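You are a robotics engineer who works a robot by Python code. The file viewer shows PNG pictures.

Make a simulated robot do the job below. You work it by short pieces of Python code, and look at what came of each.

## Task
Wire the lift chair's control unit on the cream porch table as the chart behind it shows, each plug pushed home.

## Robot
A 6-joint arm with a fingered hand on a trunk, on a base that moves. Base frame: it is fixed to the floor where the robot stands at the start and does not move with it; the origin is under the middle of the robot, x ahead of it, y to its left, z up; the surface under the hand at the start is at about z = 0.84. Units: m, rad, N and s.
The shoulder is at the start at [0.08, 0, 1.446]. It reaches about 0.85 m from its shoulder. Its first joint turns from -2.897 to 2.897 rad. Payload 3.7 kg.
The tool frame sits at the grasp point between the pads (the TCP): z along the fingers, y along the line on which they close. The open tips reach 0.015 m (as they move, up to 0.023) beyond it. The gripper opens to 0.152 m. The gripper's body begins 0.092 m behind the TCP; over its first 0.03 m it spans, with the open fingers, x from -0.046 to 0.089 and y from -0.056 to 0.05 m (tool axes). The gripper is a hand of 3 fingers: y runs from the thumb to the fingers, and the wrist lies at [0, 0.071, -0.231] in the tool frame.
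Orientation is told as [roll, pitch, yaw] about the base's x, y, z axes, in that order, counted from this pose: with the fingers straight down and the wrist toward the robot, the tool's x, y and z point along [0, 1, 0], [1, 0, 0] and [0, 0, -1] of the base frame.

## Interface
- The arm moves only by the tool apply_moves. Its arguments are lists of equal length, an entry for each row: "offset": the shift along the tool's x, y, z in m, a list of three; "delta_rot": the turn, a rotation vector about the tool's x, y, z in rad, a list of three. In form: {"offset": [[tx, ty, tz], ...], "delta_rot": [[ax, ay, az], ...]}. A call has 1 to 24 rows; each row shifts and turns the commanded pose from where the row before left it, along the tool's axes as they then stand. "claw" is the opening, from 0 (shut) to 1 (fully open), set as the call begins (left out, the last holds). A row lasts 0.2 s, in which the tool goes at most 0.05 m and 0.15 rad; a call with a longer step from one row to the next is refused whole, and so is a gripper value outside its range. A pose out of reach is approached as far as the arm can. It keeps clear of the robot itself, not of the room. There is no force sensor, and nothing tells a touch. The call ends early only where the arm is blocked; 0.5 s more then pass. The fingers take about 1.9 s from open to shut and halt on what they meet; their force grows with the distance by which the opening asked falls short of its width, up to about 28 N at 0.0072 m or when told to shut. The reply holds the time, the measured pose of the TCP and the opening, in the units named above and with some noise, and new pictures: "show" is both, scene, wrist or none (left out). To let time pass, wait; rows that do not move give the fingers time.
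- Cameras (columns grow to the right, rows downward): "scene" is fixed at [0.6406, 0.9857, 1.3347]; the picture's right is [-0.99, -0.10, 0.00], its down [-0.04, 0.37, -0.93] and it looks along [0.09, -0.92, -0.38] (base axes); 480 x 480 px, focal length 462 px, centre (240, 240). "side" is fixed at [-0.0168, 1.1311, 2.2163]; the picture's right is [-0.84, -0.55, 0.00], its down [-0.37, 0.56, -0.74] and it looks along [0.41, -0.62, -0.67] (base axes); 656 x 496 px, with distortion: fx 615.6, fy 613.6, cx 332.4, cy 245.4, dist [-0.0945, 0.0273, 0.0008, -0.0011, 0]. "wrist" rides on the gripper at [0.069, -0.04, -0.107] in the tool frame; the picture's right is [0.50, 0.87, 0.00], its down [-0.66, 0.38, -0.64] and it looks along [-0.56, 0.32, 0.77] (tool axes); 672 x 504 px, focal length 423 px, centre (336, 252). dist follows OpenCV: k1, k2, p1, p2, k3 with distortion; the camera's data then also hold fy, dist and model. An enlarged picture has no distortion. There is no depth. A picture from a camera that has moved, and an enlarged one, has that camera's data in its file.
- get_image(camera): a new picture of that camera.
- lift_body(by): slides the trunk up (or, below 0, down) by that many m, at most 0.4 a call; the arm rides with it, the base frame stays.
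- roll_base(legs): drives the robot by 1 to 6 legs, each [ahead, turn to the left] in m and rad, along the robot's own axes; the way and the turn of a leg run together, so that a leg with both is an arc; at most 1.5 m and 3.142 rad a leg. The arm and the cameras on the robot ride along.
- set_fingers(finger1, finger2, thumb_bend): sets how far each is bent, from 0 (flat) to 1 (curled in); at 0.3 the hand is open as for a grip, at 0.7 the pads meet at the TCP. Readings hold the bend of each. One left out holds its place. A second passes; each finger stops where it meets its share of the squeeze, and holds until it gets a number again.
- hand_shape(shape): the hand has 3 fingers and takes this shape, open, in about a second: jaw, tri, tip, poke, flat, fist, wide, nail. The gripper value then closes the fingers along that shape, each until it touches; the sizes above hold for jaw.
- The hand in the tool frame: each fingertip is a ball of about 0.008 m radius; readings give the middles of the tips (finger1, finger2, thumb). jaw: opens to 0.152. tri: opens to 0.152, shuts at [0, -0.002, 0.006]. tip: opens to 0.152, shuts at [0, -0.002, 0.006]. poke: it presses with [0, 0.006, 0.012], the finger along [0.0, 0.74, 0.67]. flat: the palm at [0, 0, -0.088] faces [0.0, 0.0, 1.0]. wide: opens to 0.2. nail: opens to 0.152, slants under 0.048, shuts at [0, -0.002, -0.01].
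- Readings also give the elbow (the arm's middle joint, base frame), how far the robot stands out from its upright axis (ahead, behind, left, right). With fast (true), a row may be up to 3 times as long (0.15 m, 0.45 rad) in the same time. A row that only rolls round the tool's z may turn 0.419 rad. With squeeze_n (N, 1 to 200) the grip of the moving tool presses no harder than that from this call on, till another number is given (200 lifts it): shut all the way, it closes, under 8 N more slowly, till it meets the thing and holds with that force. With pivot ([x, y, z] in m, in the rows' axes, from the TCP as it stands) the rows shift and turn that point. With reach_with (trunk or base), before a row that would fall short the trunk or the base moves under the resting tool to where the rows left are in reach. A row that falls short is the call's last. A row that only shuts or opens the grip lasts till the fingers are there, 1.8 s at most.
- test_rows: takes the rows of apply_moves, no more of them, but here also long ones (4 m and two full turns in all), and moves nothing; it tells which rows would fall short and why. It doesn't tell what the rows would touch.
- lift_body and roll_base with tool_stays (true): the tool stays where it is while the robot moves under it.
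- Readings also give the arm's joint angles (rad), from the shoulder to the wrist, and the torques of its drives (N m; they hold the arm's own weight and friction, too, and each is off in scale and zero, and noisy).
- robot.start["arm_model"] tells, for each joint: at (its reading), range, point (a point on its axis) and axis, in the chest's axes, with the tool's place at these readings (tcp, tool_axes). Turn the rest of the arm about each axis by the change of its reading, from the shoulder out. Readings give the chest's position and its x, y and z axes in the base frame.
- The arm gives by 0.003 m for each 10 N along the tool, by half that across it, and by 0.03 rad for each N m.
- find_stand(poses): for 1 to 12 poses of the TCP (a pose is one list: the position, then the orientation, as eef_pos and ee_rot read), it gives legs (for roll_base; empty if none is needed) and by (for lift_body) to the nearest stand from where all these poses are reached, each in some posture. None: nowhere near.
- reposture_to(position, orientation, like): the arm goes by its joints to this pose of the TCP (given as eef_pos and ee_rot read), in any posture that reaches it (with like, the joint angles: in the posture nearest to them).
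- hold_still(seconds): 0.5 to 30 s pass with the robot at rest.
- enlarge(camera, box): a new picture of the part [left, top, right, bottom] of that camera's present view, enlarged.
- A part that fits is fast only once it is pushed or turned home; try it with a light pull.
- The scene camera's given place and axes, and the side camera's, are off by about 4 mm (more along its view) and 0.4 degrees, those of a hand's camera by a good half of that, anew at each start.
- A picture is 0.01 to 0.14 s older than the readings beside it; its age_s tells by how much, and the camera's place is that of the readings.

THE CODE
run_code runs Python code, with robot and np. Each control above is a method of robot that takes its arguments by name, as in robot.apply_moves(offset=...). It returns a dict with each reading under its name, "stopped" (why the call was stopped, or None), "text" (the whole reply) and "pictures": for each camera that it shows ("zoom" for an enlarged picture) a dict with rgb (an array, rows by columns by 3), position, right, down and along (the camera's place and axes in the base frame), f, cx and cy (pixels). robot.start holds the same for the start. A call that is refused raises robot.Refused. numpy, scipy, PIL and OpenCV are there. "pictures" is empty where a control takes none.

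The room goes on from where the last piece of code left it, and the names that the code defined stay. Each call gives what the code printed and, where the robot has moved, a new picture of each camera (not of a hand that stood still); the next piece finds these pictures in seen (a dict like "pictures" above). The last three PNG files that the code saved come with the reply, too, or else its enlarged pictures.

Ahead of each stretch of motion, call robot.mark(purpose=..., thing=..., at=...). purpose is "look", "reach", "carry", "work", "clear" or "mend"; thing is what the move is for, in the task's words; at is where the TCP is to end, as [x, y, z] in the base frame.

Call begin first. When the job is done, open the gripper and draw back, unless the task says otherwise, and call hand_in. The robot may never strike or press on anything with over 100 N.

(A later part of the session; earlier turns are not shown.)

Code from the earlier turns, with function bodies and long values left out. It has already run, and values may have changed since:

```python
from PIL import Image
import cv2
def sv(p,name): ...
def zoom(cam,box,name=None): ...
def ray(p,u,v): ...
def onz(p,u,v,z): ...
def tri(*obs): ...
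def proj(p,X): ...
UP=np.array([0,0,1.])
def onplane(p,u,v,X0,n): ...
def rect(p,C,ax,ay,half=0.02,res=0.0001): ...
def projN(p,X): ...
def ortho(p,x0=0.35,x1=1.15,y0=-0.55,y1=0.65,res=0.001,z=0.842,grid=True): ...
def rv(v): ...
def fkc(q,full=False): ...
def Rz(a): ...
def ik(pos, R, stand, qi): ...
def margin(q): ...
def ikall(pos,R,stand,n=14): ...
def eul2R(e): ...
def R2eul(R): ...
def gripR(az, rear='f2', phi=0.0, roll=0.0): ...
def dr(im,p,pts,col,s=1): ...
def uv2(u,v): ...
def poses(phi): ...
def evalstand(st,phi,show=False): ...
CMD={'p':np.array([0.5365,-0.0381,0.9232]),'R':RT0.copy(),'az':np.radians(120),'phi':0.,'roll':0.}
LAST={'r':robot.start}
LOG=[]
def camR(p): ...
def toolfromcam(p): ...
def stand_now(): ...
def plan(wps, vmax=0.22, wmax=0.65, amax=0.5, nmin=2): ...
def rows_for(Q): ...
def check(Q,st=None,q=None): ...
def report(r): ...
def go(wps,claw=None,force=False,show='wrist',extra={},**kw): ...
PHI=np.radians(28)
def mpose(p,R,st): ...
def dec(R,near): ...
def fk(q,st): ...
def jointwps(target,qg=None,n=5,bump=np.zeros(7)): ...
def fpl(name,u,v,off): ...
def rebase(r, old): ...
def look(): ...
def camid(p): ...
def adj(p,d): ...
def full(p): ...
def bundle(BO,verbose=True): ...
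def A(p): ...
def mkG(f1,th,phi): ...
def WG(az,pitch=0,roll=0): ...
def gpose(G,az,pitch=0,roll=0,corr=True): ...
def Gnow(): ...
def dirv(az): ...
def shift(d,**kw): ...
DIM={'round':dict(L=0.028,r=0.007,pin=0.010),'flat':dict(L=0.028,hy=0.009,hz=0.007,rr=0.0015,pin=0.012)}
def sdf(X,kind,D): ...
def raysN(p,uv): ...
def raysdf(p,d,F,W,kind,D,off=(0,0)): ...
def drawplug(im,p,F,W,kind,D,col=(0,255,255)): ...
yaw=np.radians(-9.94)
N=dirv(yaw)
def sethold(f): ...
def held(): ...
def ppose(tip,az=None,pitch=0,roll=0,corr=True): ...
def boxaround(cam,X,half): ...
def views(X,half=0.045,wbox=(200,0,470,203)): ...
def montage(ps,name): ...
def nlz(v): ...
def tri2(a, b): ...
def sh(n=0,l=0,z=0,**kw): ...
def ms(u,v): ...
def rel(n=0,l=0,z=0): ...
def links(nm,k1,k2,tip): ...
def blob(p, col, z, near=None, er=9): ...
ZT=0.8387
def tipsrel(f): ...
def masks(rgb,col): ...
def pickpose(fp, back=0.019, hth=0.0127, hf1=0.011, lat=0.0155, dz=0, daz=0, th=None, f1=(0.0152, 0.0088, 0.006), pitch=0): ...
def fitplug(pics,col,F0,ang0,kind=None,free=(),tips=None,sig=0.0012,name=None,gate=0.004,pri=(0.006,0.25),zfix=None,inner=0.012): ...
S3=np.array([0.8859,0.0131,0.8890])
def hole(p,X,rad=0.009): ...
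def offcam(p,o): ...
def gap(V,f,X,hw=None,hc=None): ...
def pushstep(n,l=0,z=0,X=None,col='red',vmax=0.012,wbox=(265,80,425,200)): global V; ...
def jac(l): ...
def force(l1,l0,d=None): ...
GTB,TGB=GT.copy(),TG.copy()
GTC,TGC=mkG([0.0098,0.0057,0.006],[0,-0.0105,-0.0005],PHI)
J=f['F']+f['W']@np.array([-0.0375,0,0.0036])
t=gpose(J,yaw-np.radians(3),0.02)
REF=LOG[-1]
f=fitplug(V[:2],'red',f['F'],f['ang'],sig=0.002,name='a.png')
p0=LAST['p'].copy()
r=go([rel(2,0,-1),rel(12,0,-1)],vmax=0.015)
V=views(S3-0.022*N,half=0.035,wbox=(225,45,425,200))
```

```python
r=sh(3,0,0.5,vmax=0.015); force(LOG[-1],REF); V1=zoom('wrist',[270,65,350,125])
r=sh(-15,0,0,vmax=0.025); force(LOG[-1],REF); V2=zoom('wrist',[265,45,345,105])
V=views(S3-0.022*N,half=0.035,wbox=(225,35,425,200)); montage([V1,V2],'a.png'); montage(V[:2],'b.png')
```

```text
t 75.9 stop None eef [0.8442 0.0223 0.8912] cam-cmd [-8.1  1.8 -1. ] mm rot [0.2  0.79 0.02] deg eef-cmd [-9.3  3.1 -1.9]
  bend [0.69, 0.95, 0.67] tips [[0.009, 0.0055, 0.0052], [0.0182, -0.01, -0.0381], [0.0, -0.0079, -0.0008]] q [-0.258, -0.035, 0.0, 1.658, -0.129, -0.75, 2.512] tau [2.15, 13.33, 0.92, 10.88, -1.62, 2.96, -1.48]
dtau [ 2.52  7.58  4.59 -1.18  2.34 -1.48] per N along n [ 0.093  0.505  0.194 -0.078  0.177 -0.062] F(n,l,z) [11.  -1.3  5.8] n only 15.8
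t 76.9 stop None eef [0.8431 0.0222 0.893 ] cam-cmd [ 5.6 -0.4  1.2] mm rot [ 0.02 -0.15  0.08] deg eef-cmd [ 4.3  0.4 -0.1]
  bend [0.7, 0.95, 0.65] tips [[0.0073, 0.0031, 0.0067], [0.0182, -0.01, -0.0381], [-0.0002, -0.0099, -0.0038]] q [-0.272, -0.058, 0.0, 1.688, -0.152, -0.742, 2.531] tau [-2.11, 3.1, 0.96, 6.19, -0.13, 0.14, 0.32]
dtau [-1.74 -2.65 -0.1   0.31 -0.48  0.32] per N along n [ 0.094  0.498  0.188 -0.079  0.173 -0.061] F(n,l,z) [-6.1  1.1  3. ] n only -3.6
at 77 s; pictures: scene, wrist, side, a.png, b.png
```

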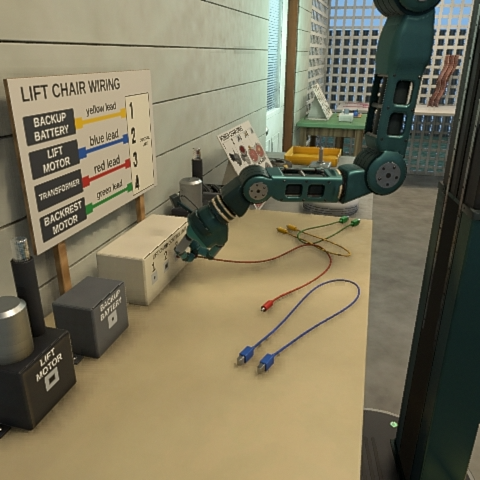

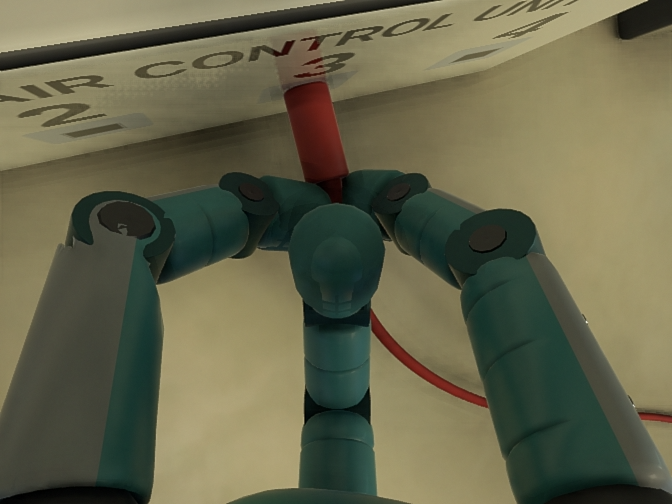

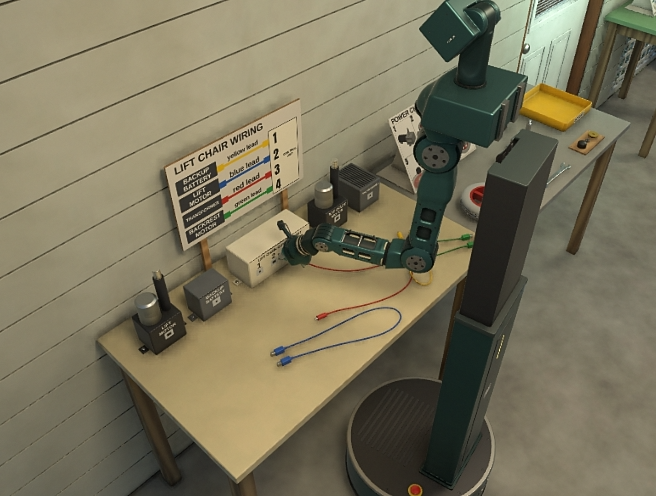

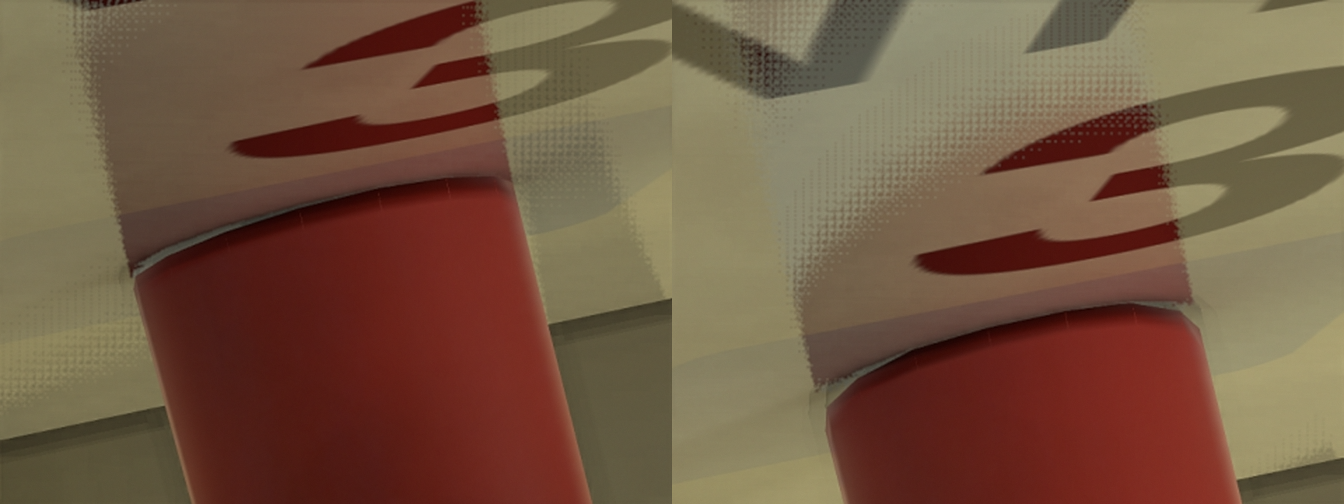

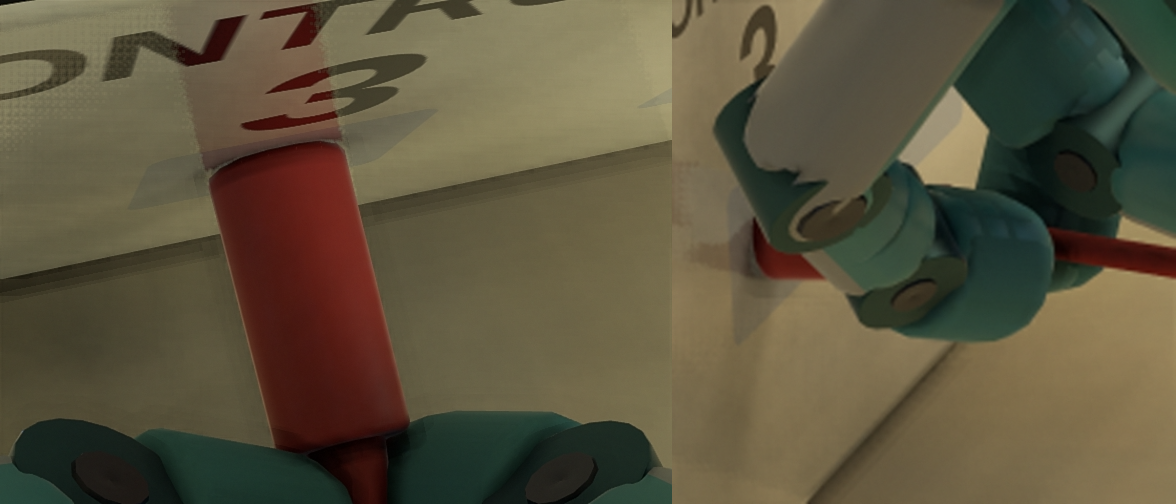

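```python
def go(wps,claw=None,force=False,show='wrist',extra={},pause=0,**kw):
    Q=plan(wps,**kw); c=check(Q)
    if c['err']>0.002 and not force: raise RuntimeError(str(c))
    if pause: Q=np.vstack([np.tile(np.r_[CMD['p'],CMD['az'],CMD['phi'],CMD['roll']],(pause,1)),Q])
    nch=int(np.ceil(len(Q)/24))
    for Qi in np.array_split(Q,nch):
        off,rot=rows_for(Qi); a=dict(offset=off,delta_rot=rot,show=show,**extra)
        if claw is not None: a['claw']=claw; claw=None
        r=robot.apply_moves(**a)
        k=Qi[-1]; CMD.update(p=k[:3].copy(),az=k[3],phi=k[4],roll=k[5],R=gripR(k[3],'f2',k[4],k[5]))
        if r['stopped']: print('STOPPED',r['text']); break
    report(r); return r
GT,TG=GTB,TGB
VB=[zoom('scene',[225,335,285,385]),zoom('side',[262,335,302,375])]
b1=fitplug(VB,'blue',[0.7018,0.3306,0.8468],[np.radians(63.5),0,np.pi/2],name='a.png',zfix=ZT+0.0082)
Gh=b1['F']-0.018*dirv(b1['ang'][0])+0.012*np.cross(UP,dirv(b1['ang'][0])); Gh[2]=ZT+0.055
th=gpose(Gh,b1['ang'][0],0,np.radians(5),corr=False)
w1=(CMD['p']-0.012*N+0.035*UP,CMD['az']+0.08,CMD['phi'],CMD['roll']*0.7)
w2=(np.array([0.76,0.17,0.935]),np.radians(22),PHI,0)
print(check(plan([w1,w2,th])))
robot.mark(purpose='clear',thing='red lead plug',at=w1[0].tolist())
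r=go([w1],claw=0.115,pause=2,vmax=0.08,show='wrist'); sv(zoom('scene',boxaround('scene',S3-0.02*N,0.04)),'b.png')
```

```text
fit F [0.7015 0.3312 0.8469] az,pitch,roll [63.9  0.1 90.5] offs [[0.0, -0.0], [-0.4, 0.2]] {} n [133, 188] ok True
{'n': 15, 'margin': 0.512, 'err': 0.0, 'jump': 0.21, 'q': array([-0.54, -0.  ,  1.6 ,  1.06, -1.37,  1.29])}
t 78.4 stop None eef [0.8254 0.0246 0.9272] cam-cmd [2.  2.1 0.3] mm rot [-0.13  0.1   0.11] deg eef-cmd [-1.5  0.8 -0.9]
  bend [0.65, 0.65, 0.65] tips [[0.0147, 0.009, 0.0061], [-0.0149, 0.0088, 0.0065], [-0.0004, -0.0184, 0.007]] q [-0.206, -0.141, 0.0, 1.894, 0.075, -0.819, 2.332] tau [0.31, 5.05, 1.17, 5.91, -0.3, 0.72, 0.07]
at 78 s; pictures: scene, wrist, side, a.png, b.png
```

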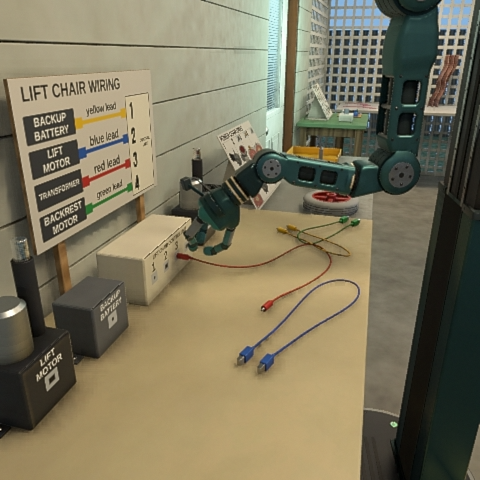

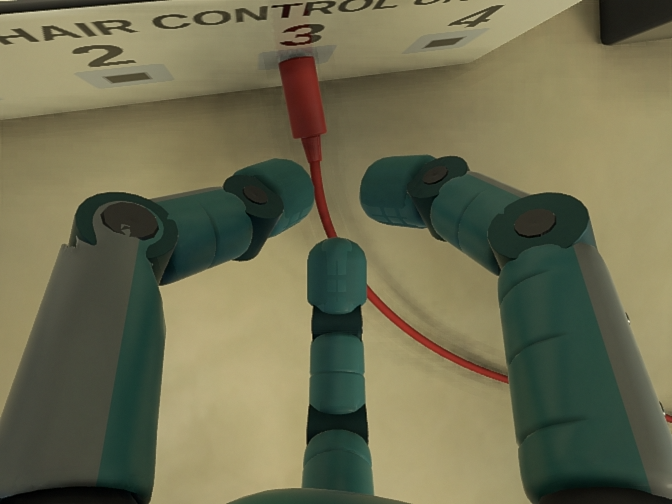

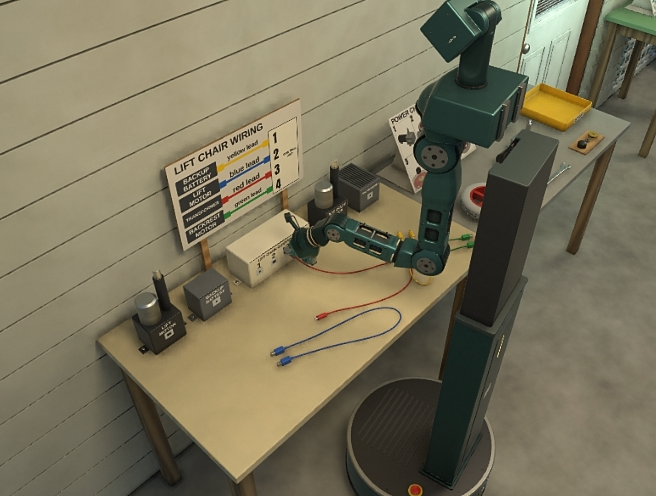

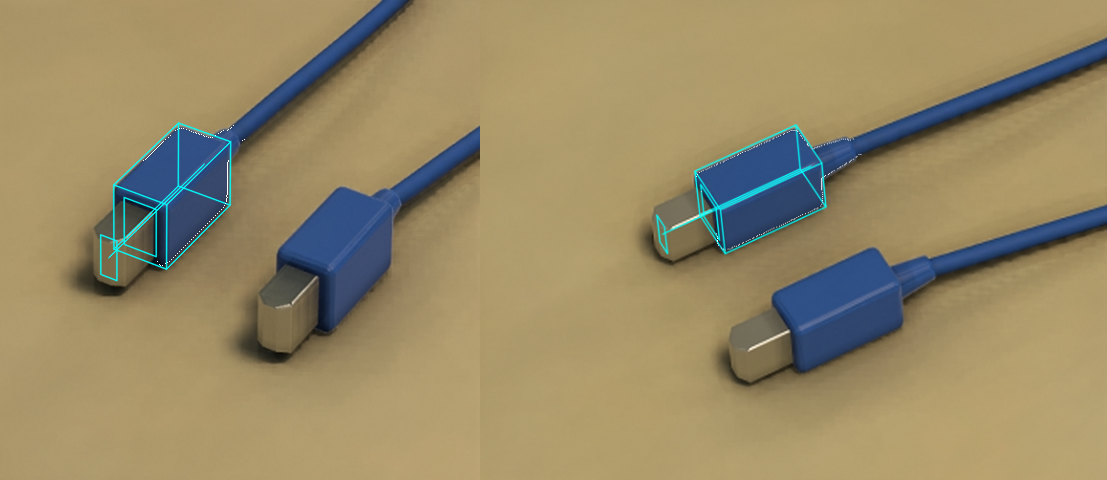

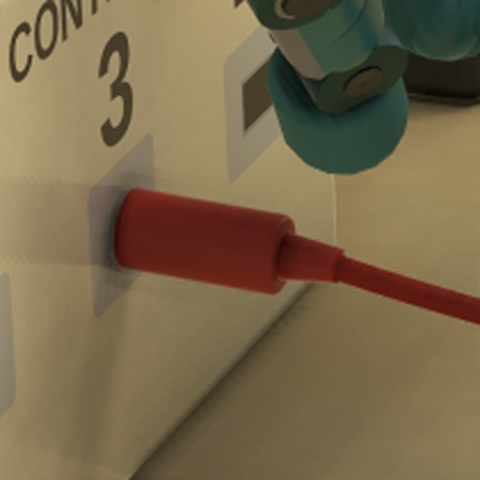

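```python
robot.mark(purpose='reach',thing='blue lead plug',at=th[0].tolist())
r=robot.set_fingers(finger1=0.60,finger2=0.95); report(r)
r=go([w2,th],vmax=0.2)
V=views(b1['F']-0.012*b1['W'][:,0],half=0.045,wbox=(215,60,455,240)); fp=fitplug(V,'blue',b1['F'],b1['ang'],name='a.png',zfix=ZT+0.0082); tipsrel(fp)
```

```text
t 79.7 stop None eef [0.8259 0.0246 0.9274] eef-cmd [-1.   0.8 -0.7]
  bend [0.6, 0.9, 0.65] tips [[0.0227, 0.0144, 0.0062], [0.0179, -0.0105, -0.0257], [-0.0007, -0.0173, 0.0057]] q [-0.208, -0.14, 0.0, 1.894, 0.072, -0.817, 2.334] tau [-0.35, 4.18, 0.97, 6.04, -0.18, 0.76, -0.04]
t 82.9 stop None eef [0.6773 0.3124 0.8945] cam-cmd [0.4 1.2 0.5] mm rot [-0.02 -0.18 -0.02] deg eef-cmd [-1.1  1.3 -0.5]
  bend [0.6, 0.95, 0.35] tips [[0.0227, 0.0144, 0.0062], [0.0182, -0.0103, -0.0372], [-0.0007, -0.0173, 0.0057]] q [-0.552, 0.0, 0.0, 1.599, 1.056, -1.363, 1.295] tau [-0.02, 6.43, 1.36, 5.1, 0.76, 0.07, -0.06]
fit F [0.7014 0.3308 0.8469] az,pitch,roll [64.1  0.1 91.3] offs [[0.0, -0.0], [0.2, -0.4], [0.0, -0.0]] {} n [185, 160, 136] ok True
f1 [-12.7  47.2  10.6]
th [-16.7  48.  -28.6]
at 83 s; pictures: scene, wrist, side, a.png
```

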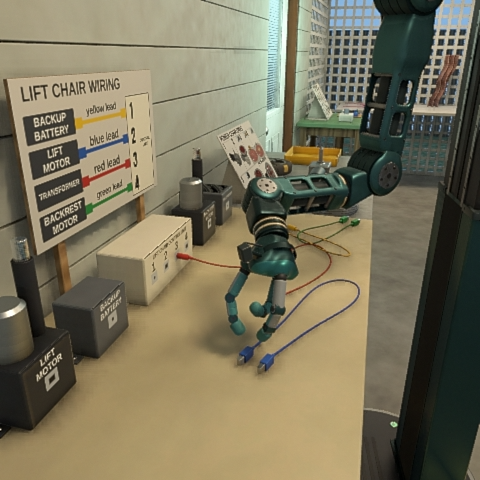

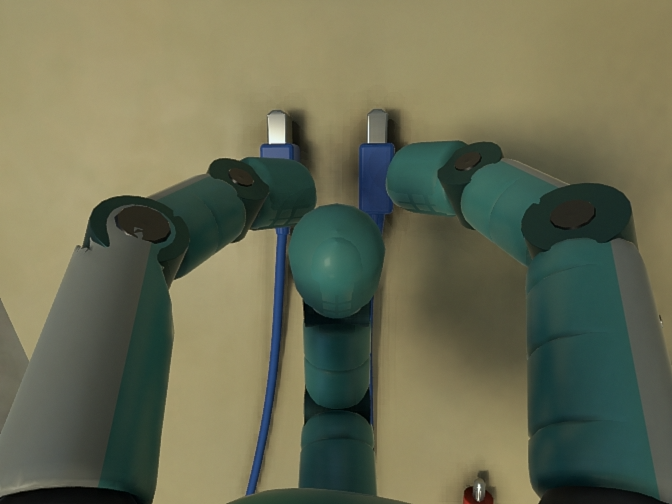

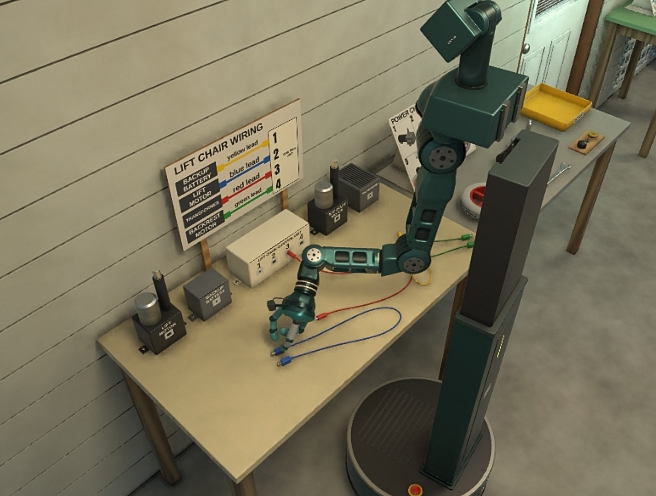

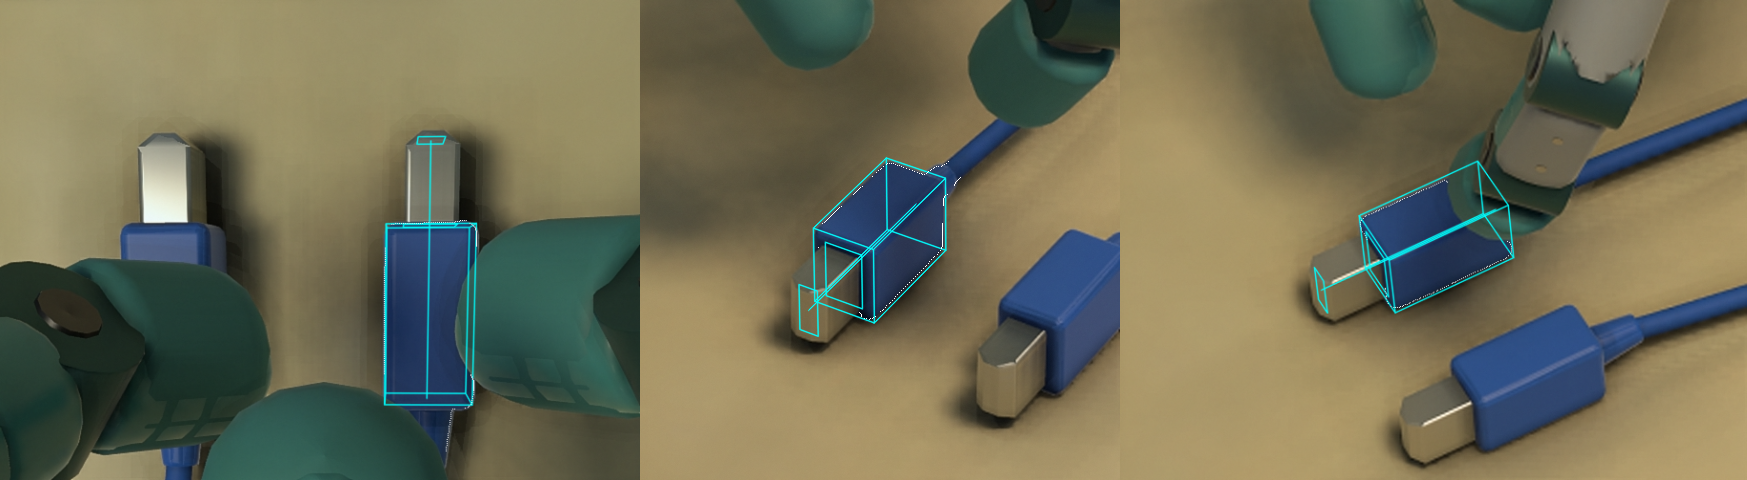

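```python
DIM['flat']['pin']=0.0135
def cappose(fp,y,z,x=-0.0135,roll=np.radians(10),finger=0,off=(0.0029,0.0011)):
    # centre of the finger's cap at y (to the left of the plug's axis) and z (over the table)
    az=fp['ang'][0]; a=dirv(az); l=np.cross(UP,a); sg=1 if finger==0 else -1
    Pt=fp['F']+x*a+(y+sg*off[0])*l; Pt[2]=ZT+z+off[1]; W=WG(az,0,roll)
    return gpose(Pt-W@(TG.T@(np.array(LAST['r']['fingertips'][finger])-GT)),az,0,roll)
def rollpath(fp,side=-1,finger=0,roll=np.radians(10),pts=((-10,25.2),(5,26.2),(20,27.8),(35,29),(50,29.5))):
    return [cappose(fp,side*(0.0066+r_*np.sin(np.radians(a_))/1000),r_*np.cos(np.radians(a_))/1000,roll=roll,finger=finger) for a_,r_ in pts]
wp=rollpath(fp); w0=cappose(fp,-0.002,0.034); print(check(plan([w0]+wp)))
r=go([w0,wp[0]],vmax=0.04); REF=LOG[-2]; force(LOG[-1],REF); VV=views(fp['F']-0.012*fp['W'][:,0],half=0.04,wbox=(235,70,475,250)); montage(VV,'b.png')
robot.mark(purpose='work',thing='blue lead plug onto its broad side',at=wp[-1][0].tolist())
r=go(wp[1:],vmax=0.03); force(LOG[-1],REF)
VV=views(fp['F']-0.012*fp['W'][:,0],half=0.04,wbox=(235,70,475,250)); montage(VV,'a.png')
```

```text
{'n': 4, 'margin': 0.604, 'err': 0.0, 'jump': 0.11, 'q': array([-0.45,  0.08,  1.35,  1.15, -1.4 ,  1.14])}
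t 84.1 stop None eef [0.664  0.317  0.8707] cam-cmd [0.6 1.2 2.7] mm rot [-0.03 -0.42 -0.16] deg eef-cmd [-3.2  1.4  2.8]
  bend [0.61, 0.95, 0.35] tips [[0.0223, 0.0129, 0.0058], [0.0182, -0.0103, -0.0372], [-0.0007, -0.0173, 0.0057]] q [-0.539, 0.021, 0.0, 1.449, 1.148, -1.339, 1.21] tau [-0.54, 4.57, 1.23, 3.21, 0.3, -0.02, 0.3]
dtau [-0.52 -1.86 -1.89 -0.46 -0.09  0.36] per N along n [ 0.365  0.437  0.179 -0.096  0.219 -0.068] F(n,l,z) [-1.2  1.3 -5.3] n only -1.0
t 85.5 stop None eef [0.6901 0.3047 0.8619] cam-cmd [0.9 1.  1.8] mm rot [-0.08 -0.17 -0.1 ] deg eef-cmd [-1.3  0.9 -0.1]
  bend [0.6, 0.95, 0.35] tips [[0.0233, 0.0141, 0.0068], [0.0182, -0.0103, -0.0372], [-0.0007, -0.0173, 0.0057]] q [-0.468, 0.075, 0.0, 1.354, 1.152, -1.391, 1.147] tau [-0.5, 7.05, 1.04, 4.72, 0.71, -0.09, 0.0]
dtau [-0.48  0.62 -0.38 -0.05 -0.16  0.06] per N along n [ 0.357  0.469  0.198 -0.079  0.224 -0.068] F(n,l,z) [-0.6  0.2 -0.6] n only -0.6
at 86 s; pictures: scene, wrist, side, b.png, a.png
```

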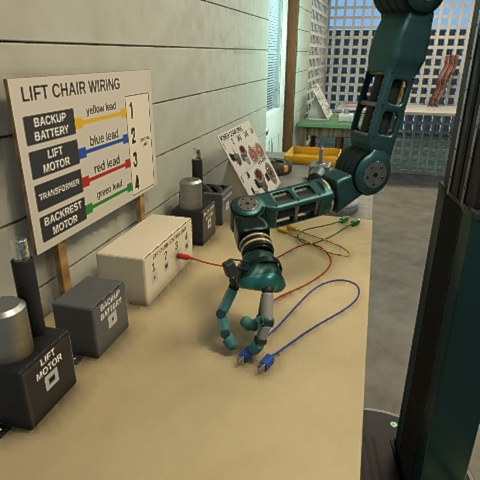

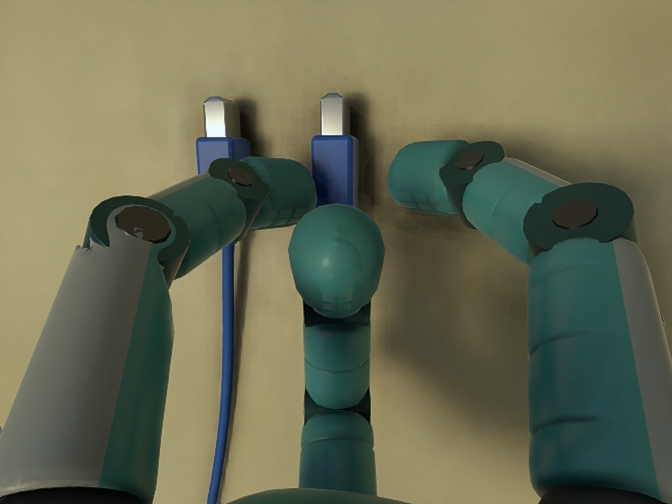

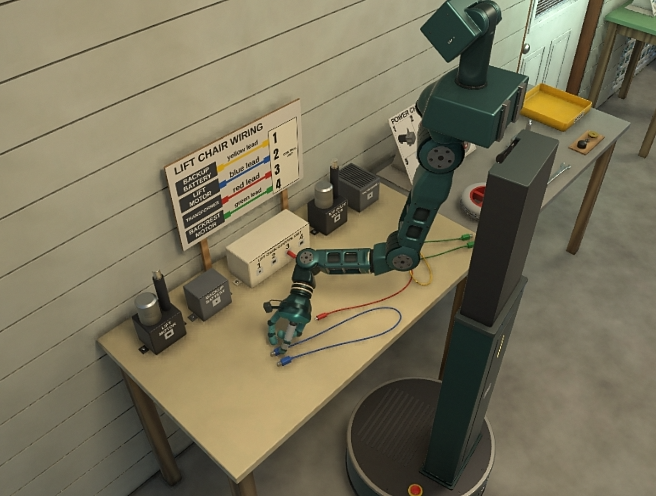

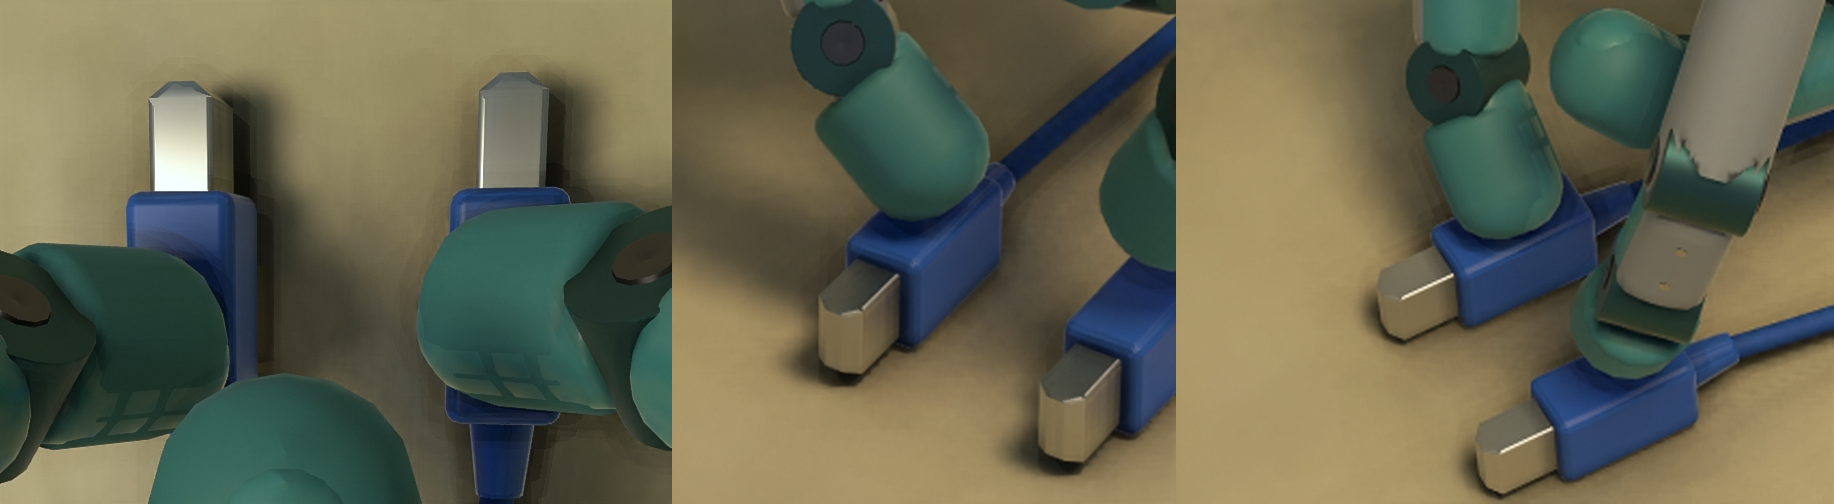

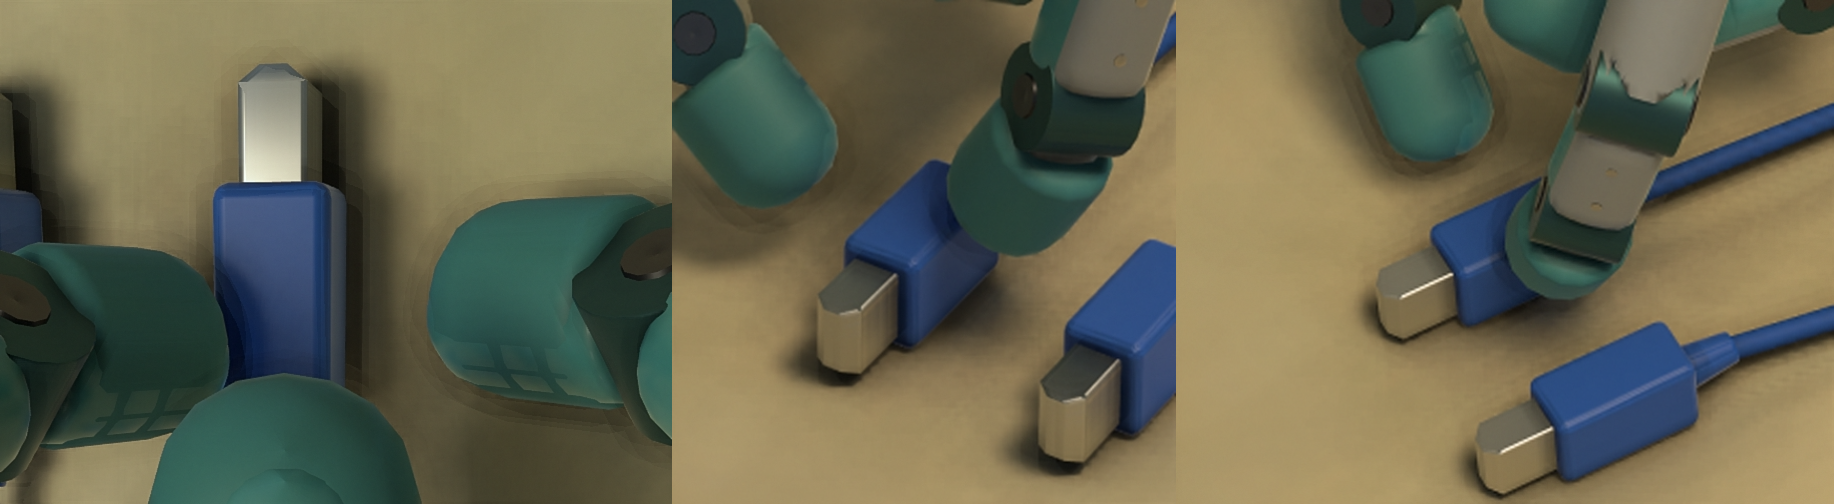

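```python
import inspect
V=views(fp['F']-0.013*dirv(fp['ang'][0]),half=0.06,wbox=(150,0,520,278))
montage(V,'a.png')
sv(robot.get_image(camera='side')['pictures']['side'],'b.png') if False else Image.fromarray(robot.get_image(camera='side')['pictures']['side']['rgb']).save('b.png')
Image.fromarray(robot.get_image(camera='wrist')['pictures']['wrist']['rgb']).save('c.png')
tipsrel(fp)
```

```text
f1 [-12.6  13.5  26.5]
th [-17.5  18.  -12.5]
at 86 s; pictures: a.png, b.png, c.png
```

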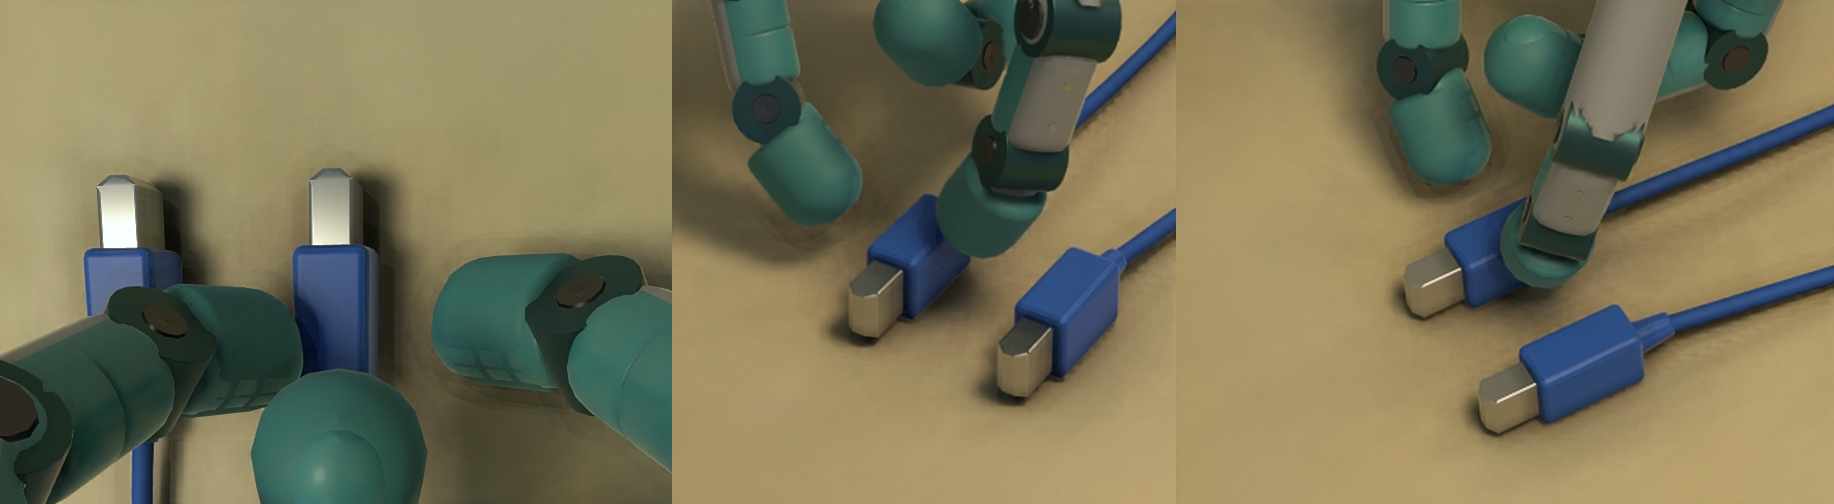

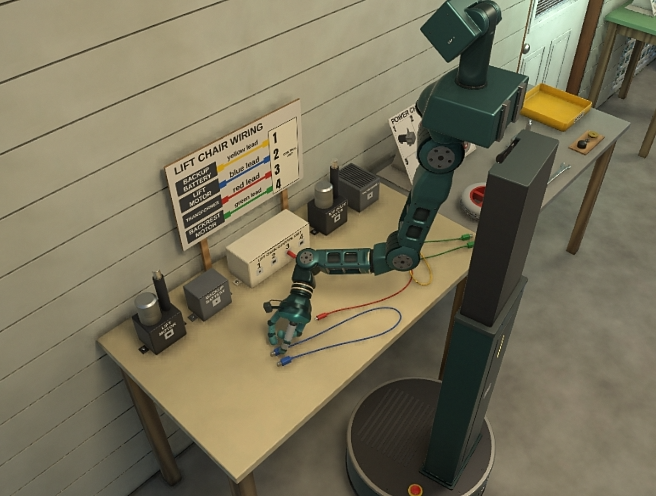

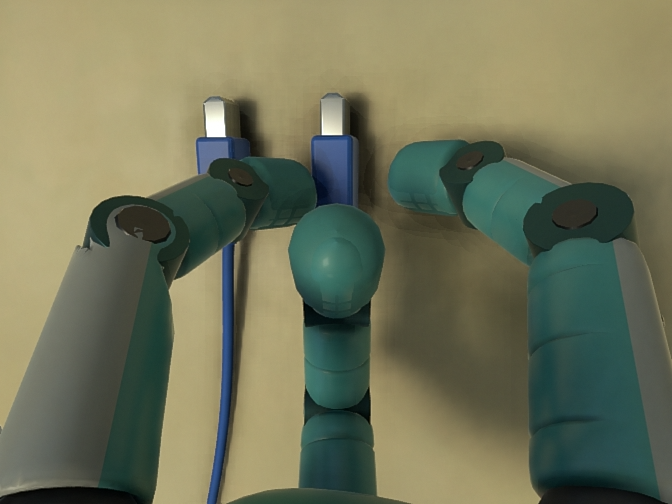

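```python
pts=((-5,24.9),(8,25.1),(20,25.4))
W_=rollpath(fp,pts=pts)
up0=cappose(fp,-0.024,0.0300); up1=cappose(fp,-0.0050,0.0305)
robot.mark(purpose='mend',thing='blue lead plug',at=list(W_[-1][0]))
print(check(plan([up0,up1]+W_[:1],vmax=0.06)))
r=go([up0,up1,W_[0]],vmax=0.06); REF1=LOG[-1]
tipsrel(fp)
V0=views(fp['F']-0.013*dirv(fp['ang'][0]),half=0.04,wbox=(200,30,470,233))
r=go(W_[1:],vmax=0.025)
force(LOG[-1],LOG[-3])
V=views(fp['F']-0.013*dirv(fp['ang'][0]),half=0.04,wbox=(200,30,470,233))
tipsrel(fp)
montage(V0,'a.png');montage(V,'b.png')
```

```text
{'n': 4, 'margin': 0.595, 'err': 0.0, 'jump': 0.04, 'q': array([-0.52,  0.02,  1.43,  1.15, -1.36,  1.19])}
t 86.7 stop None eef [0.6686 0.3155 0.871 ] cam-cmd [2.5 2.2 4.4] mm rot [ 0.01 -0.54 -0.34] deg eef-cmd [0.2 1.5 4.2]
  bend [0.6, 0.95, 0.35] tips [[0.0233, 0.0141, 0.0068], [0.0182, -0.0103, -0.0372], [-0.0007, -0.0173, 0.0057]] q [-0.534, 0.024, 0.0, 1.442, 1.147, -1.34, 1.204] tau [-1.69, 3.13, 0.89, 2.51, 0.26, -0.26, 0.48]
f1 [-11.8  20.6   2.1]
th [-16.6  24.9 -36.9]
t 87.8 stop None eef [0.6772 0.3105 0.8663] cam-cmd [0.2 1.8 0.9] mm rot [ 0.08 -0.27 -0.09] deg eef-cmd [-0.9  1.3  0.4]
  bend [0.55, 0.95, 0.35] tips [[0.032, 0.0181, 0.0077], [0.0182, -0.0103, -0.0372], [-0.0007, -0.0173, 0.0057]] q [-0.504, 0.044, 0.0, 1.405, 1.154, -1.365, 1.176] tau [-0.24, 6.85, 0.8, 4.78, 0.83, -0.08, 0.04]
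dtau [ 0.26 -0.2   0.06  0.12  0.01  0.04] per N along n [ 0.361  0.453  0.188 -0.087  0.222 -0.068] F(n,l,z) [-0.1 -0.4  0.8] n only -0.2
f1 [-7.8 16.8 19.1]
th [-18.1  20.7 -27.9]
at 88 s; pictures: scene, wrist, side, a.png, b.png
```

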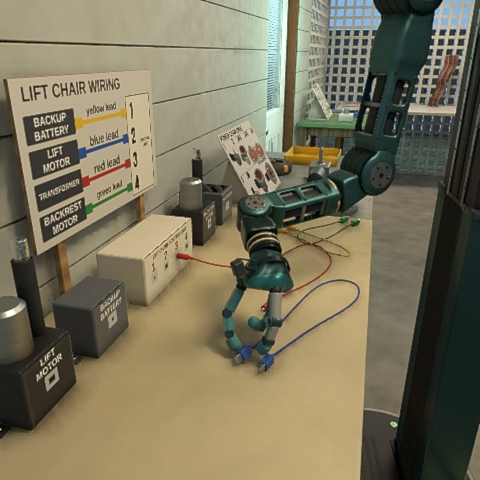

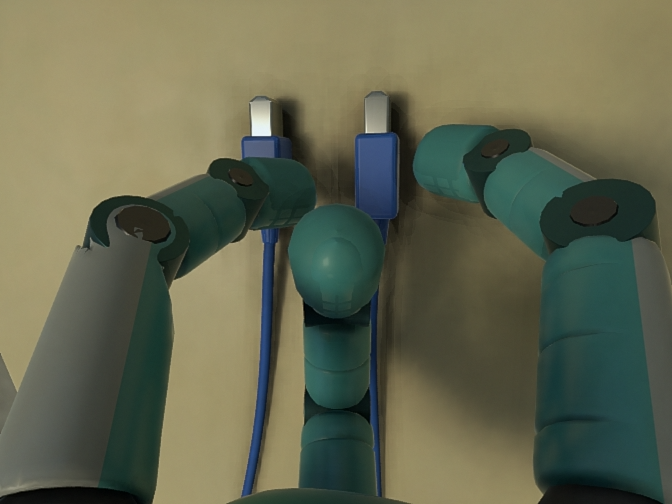

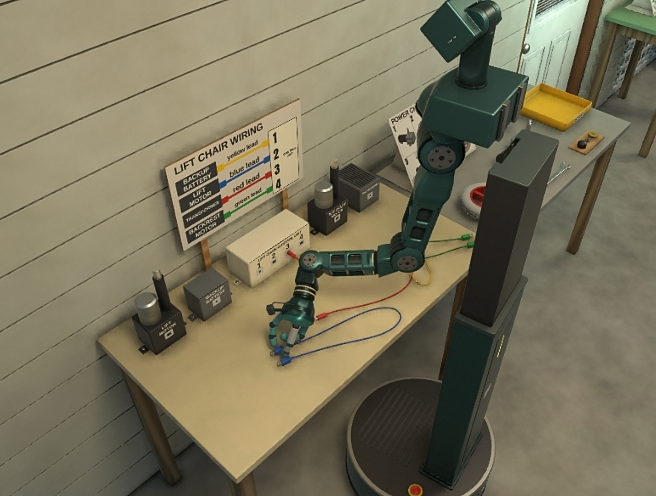

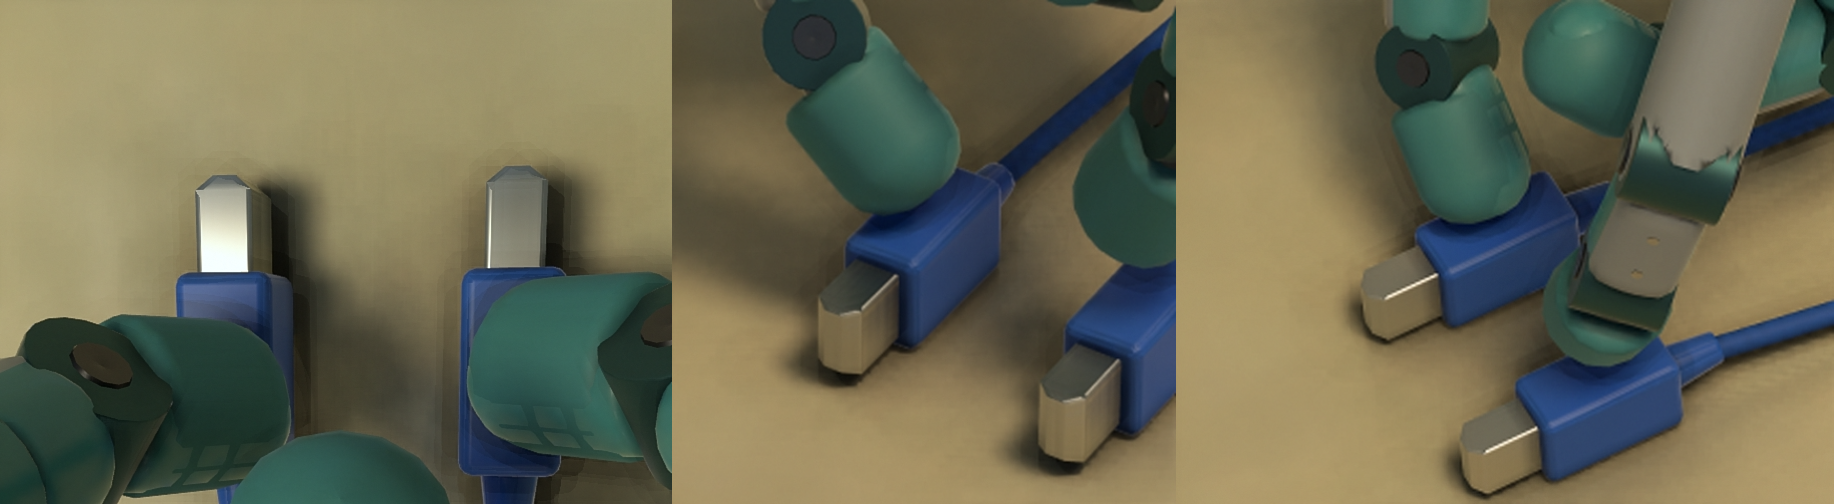

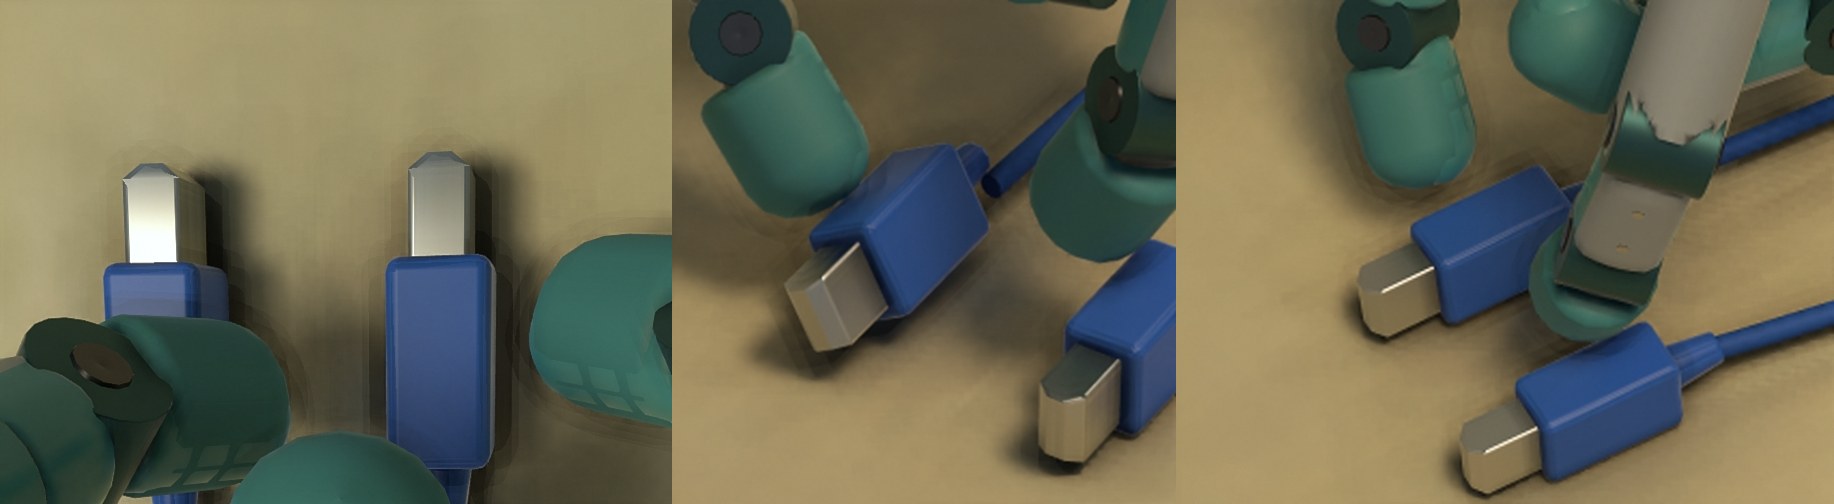

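```python
for l in LOG[-8:]:
    print(l['t'],l['bend'],l['fingertips'][0],l['eef_pos'],l['joint torques'])
g=robot.get_image(camera='wrist'); print(g['text']); print({k:v for k,v in g.items() if k not in('pictures','text')})
V=views(fp['F']-0.013*dirv(fp['ang'][0]),half=0.04,wbox=(200,30,470,233)); montage(V,'a.png')
print([p.get('age_s') for p in V])
print(robot.start.keys())
```

```text
76.9 [0.7, 0.95, 0.65] [0.0073, 0.0031, 0.0067] [0.8431, 0.0222, 0.893] [-2.11, 3.1, 0.96, 6.19, -0.13, 0.14, 0.32]
78.4 [0.65, 0.65, 0.65] [0.0147, 0.009, 0.0061] [0.8254, 0.0246, 0.9272] [0.31, 5.05, 1.17, 5.91, -0.3, 0.72, 0.07]
79.7 [0.6, 0.9, 0.65] [0.0227, 0.0144, 0.0062] [0.8259, 0.0246, 0.9274] [-0.35, 4.18, 0.97, 6.04, -0.18, 0.76, -0.04]
82.9 [0.6, 0.95, 0.35] [0.0227, 0.0144, 0.0062] [0.6773, 0.3124, 0.8945] [-0.02, 6.43, 1.36, 5.1, 0.76, 0.07, -0.06]
84.1 [0.61, 0.95, 0.35] [0.0223, 0.0129, 0.0058] [0.664, 0.317, 0.8707] [-0.54, 4.57, 1.23, 3.21, 0.3, -0.02, 0.3]
85.5 [0.6, 0.95, 0.35] [0.0233, 0.0141, 0.0068] [0.6901, 0.3047, 0.8619] [-0.5, 7.05, 1.04, 4.72, 0.71, -0.09, 0.0]
86.7 [0.6, 0.95, 0.35] [0.0233, 0.0141, 0.0068] [0.6686, 0.3155, 0.871] [-1.69, 3.13, 0.89, 2.51, 0.26, -0.26, 0.48]
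87.8 [0.55, 0.95, 0.35] [0.032, 0.0181, 0.0077] [0.6772, 0.3105, 0.8663] [-0.24, 6.85, 0.8, 4.78, 0.83, -0.08, 0.04]
taken
{'stopped': None, 'taken': ''}
[0.04, 0.113, 0.08]
dict_keys(['stopped', 'text', 't', 'eef_pos', 'ee_rot', 'opening', 'shape', 'bend', 'fingertips', 'joint angles', 'joint torques', 'elbow', 'trunk travel left (down, up)', 'robot x, y, heading', 'stands out', 'chest position', 'chest axes', 'pictures', 'arm_model'])
at 88 s; pictures: a.png
```

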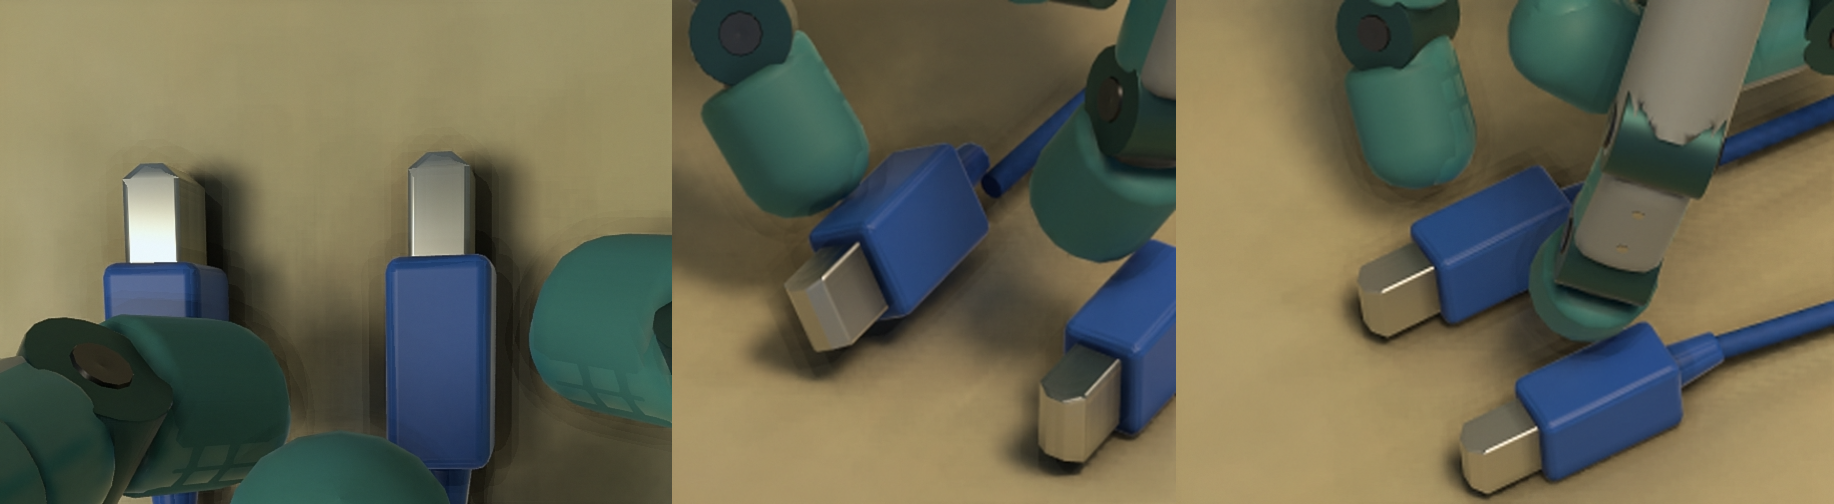

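```python
a=dirv(fp['ang'][0]); l=np.cross(UP,a)
f0=fitplug([V0[1]],'blue',fp['F'],fp['ang'],name='b.png',pri=(0.002,0.1))
f1_=fitplug([V[1]],'blue',fp['F']-0.006*l+0.002*UP,fp['ang']+[0,0,0.6],name='c.png',pri=(0.003,0.2))
print((f1_['F']-f0['F'])@a*1000,(f1_['F']-f0['F'])@l*1000,(f1_['F']-f0['F'])[2]*1000)
ims=[]
for p in V:
    p=A(p); im=p['rgb'].copy()
    for t in (LAST['r']['fingertips'][0],LOG[-2]['fingertips'][0],LAST['r']['fingertips'][2]):
        X=LAST['p']+LAST['R']@np.array(t); u,v=proj(p,X); d=(X-p['position'])@p['along']
        cv2.circle(im,(int(u),int(v)),int(0.008*p['f']/d),(255,255,0),1)
    ims.append(dict(rgb=im))
montage(ims,'a.png')
```

```text
fit F [0.7019 0.3313 0.8465] az,pitch,roll [62.6 -1.1 91.1] offs [[0.0, -0.0]] {} n [134] ok True
fit F [0.7051 0.3285 0.8482] az,pitch,roll [ 65.5   0.4 120.6] offs [[-0.0, -0.0]] {} n [168] ok True
-1.106310558867319 -4.093894006234864 1.7433313264776373
at 88 s; pictures: b.png, c.png, a.png
```

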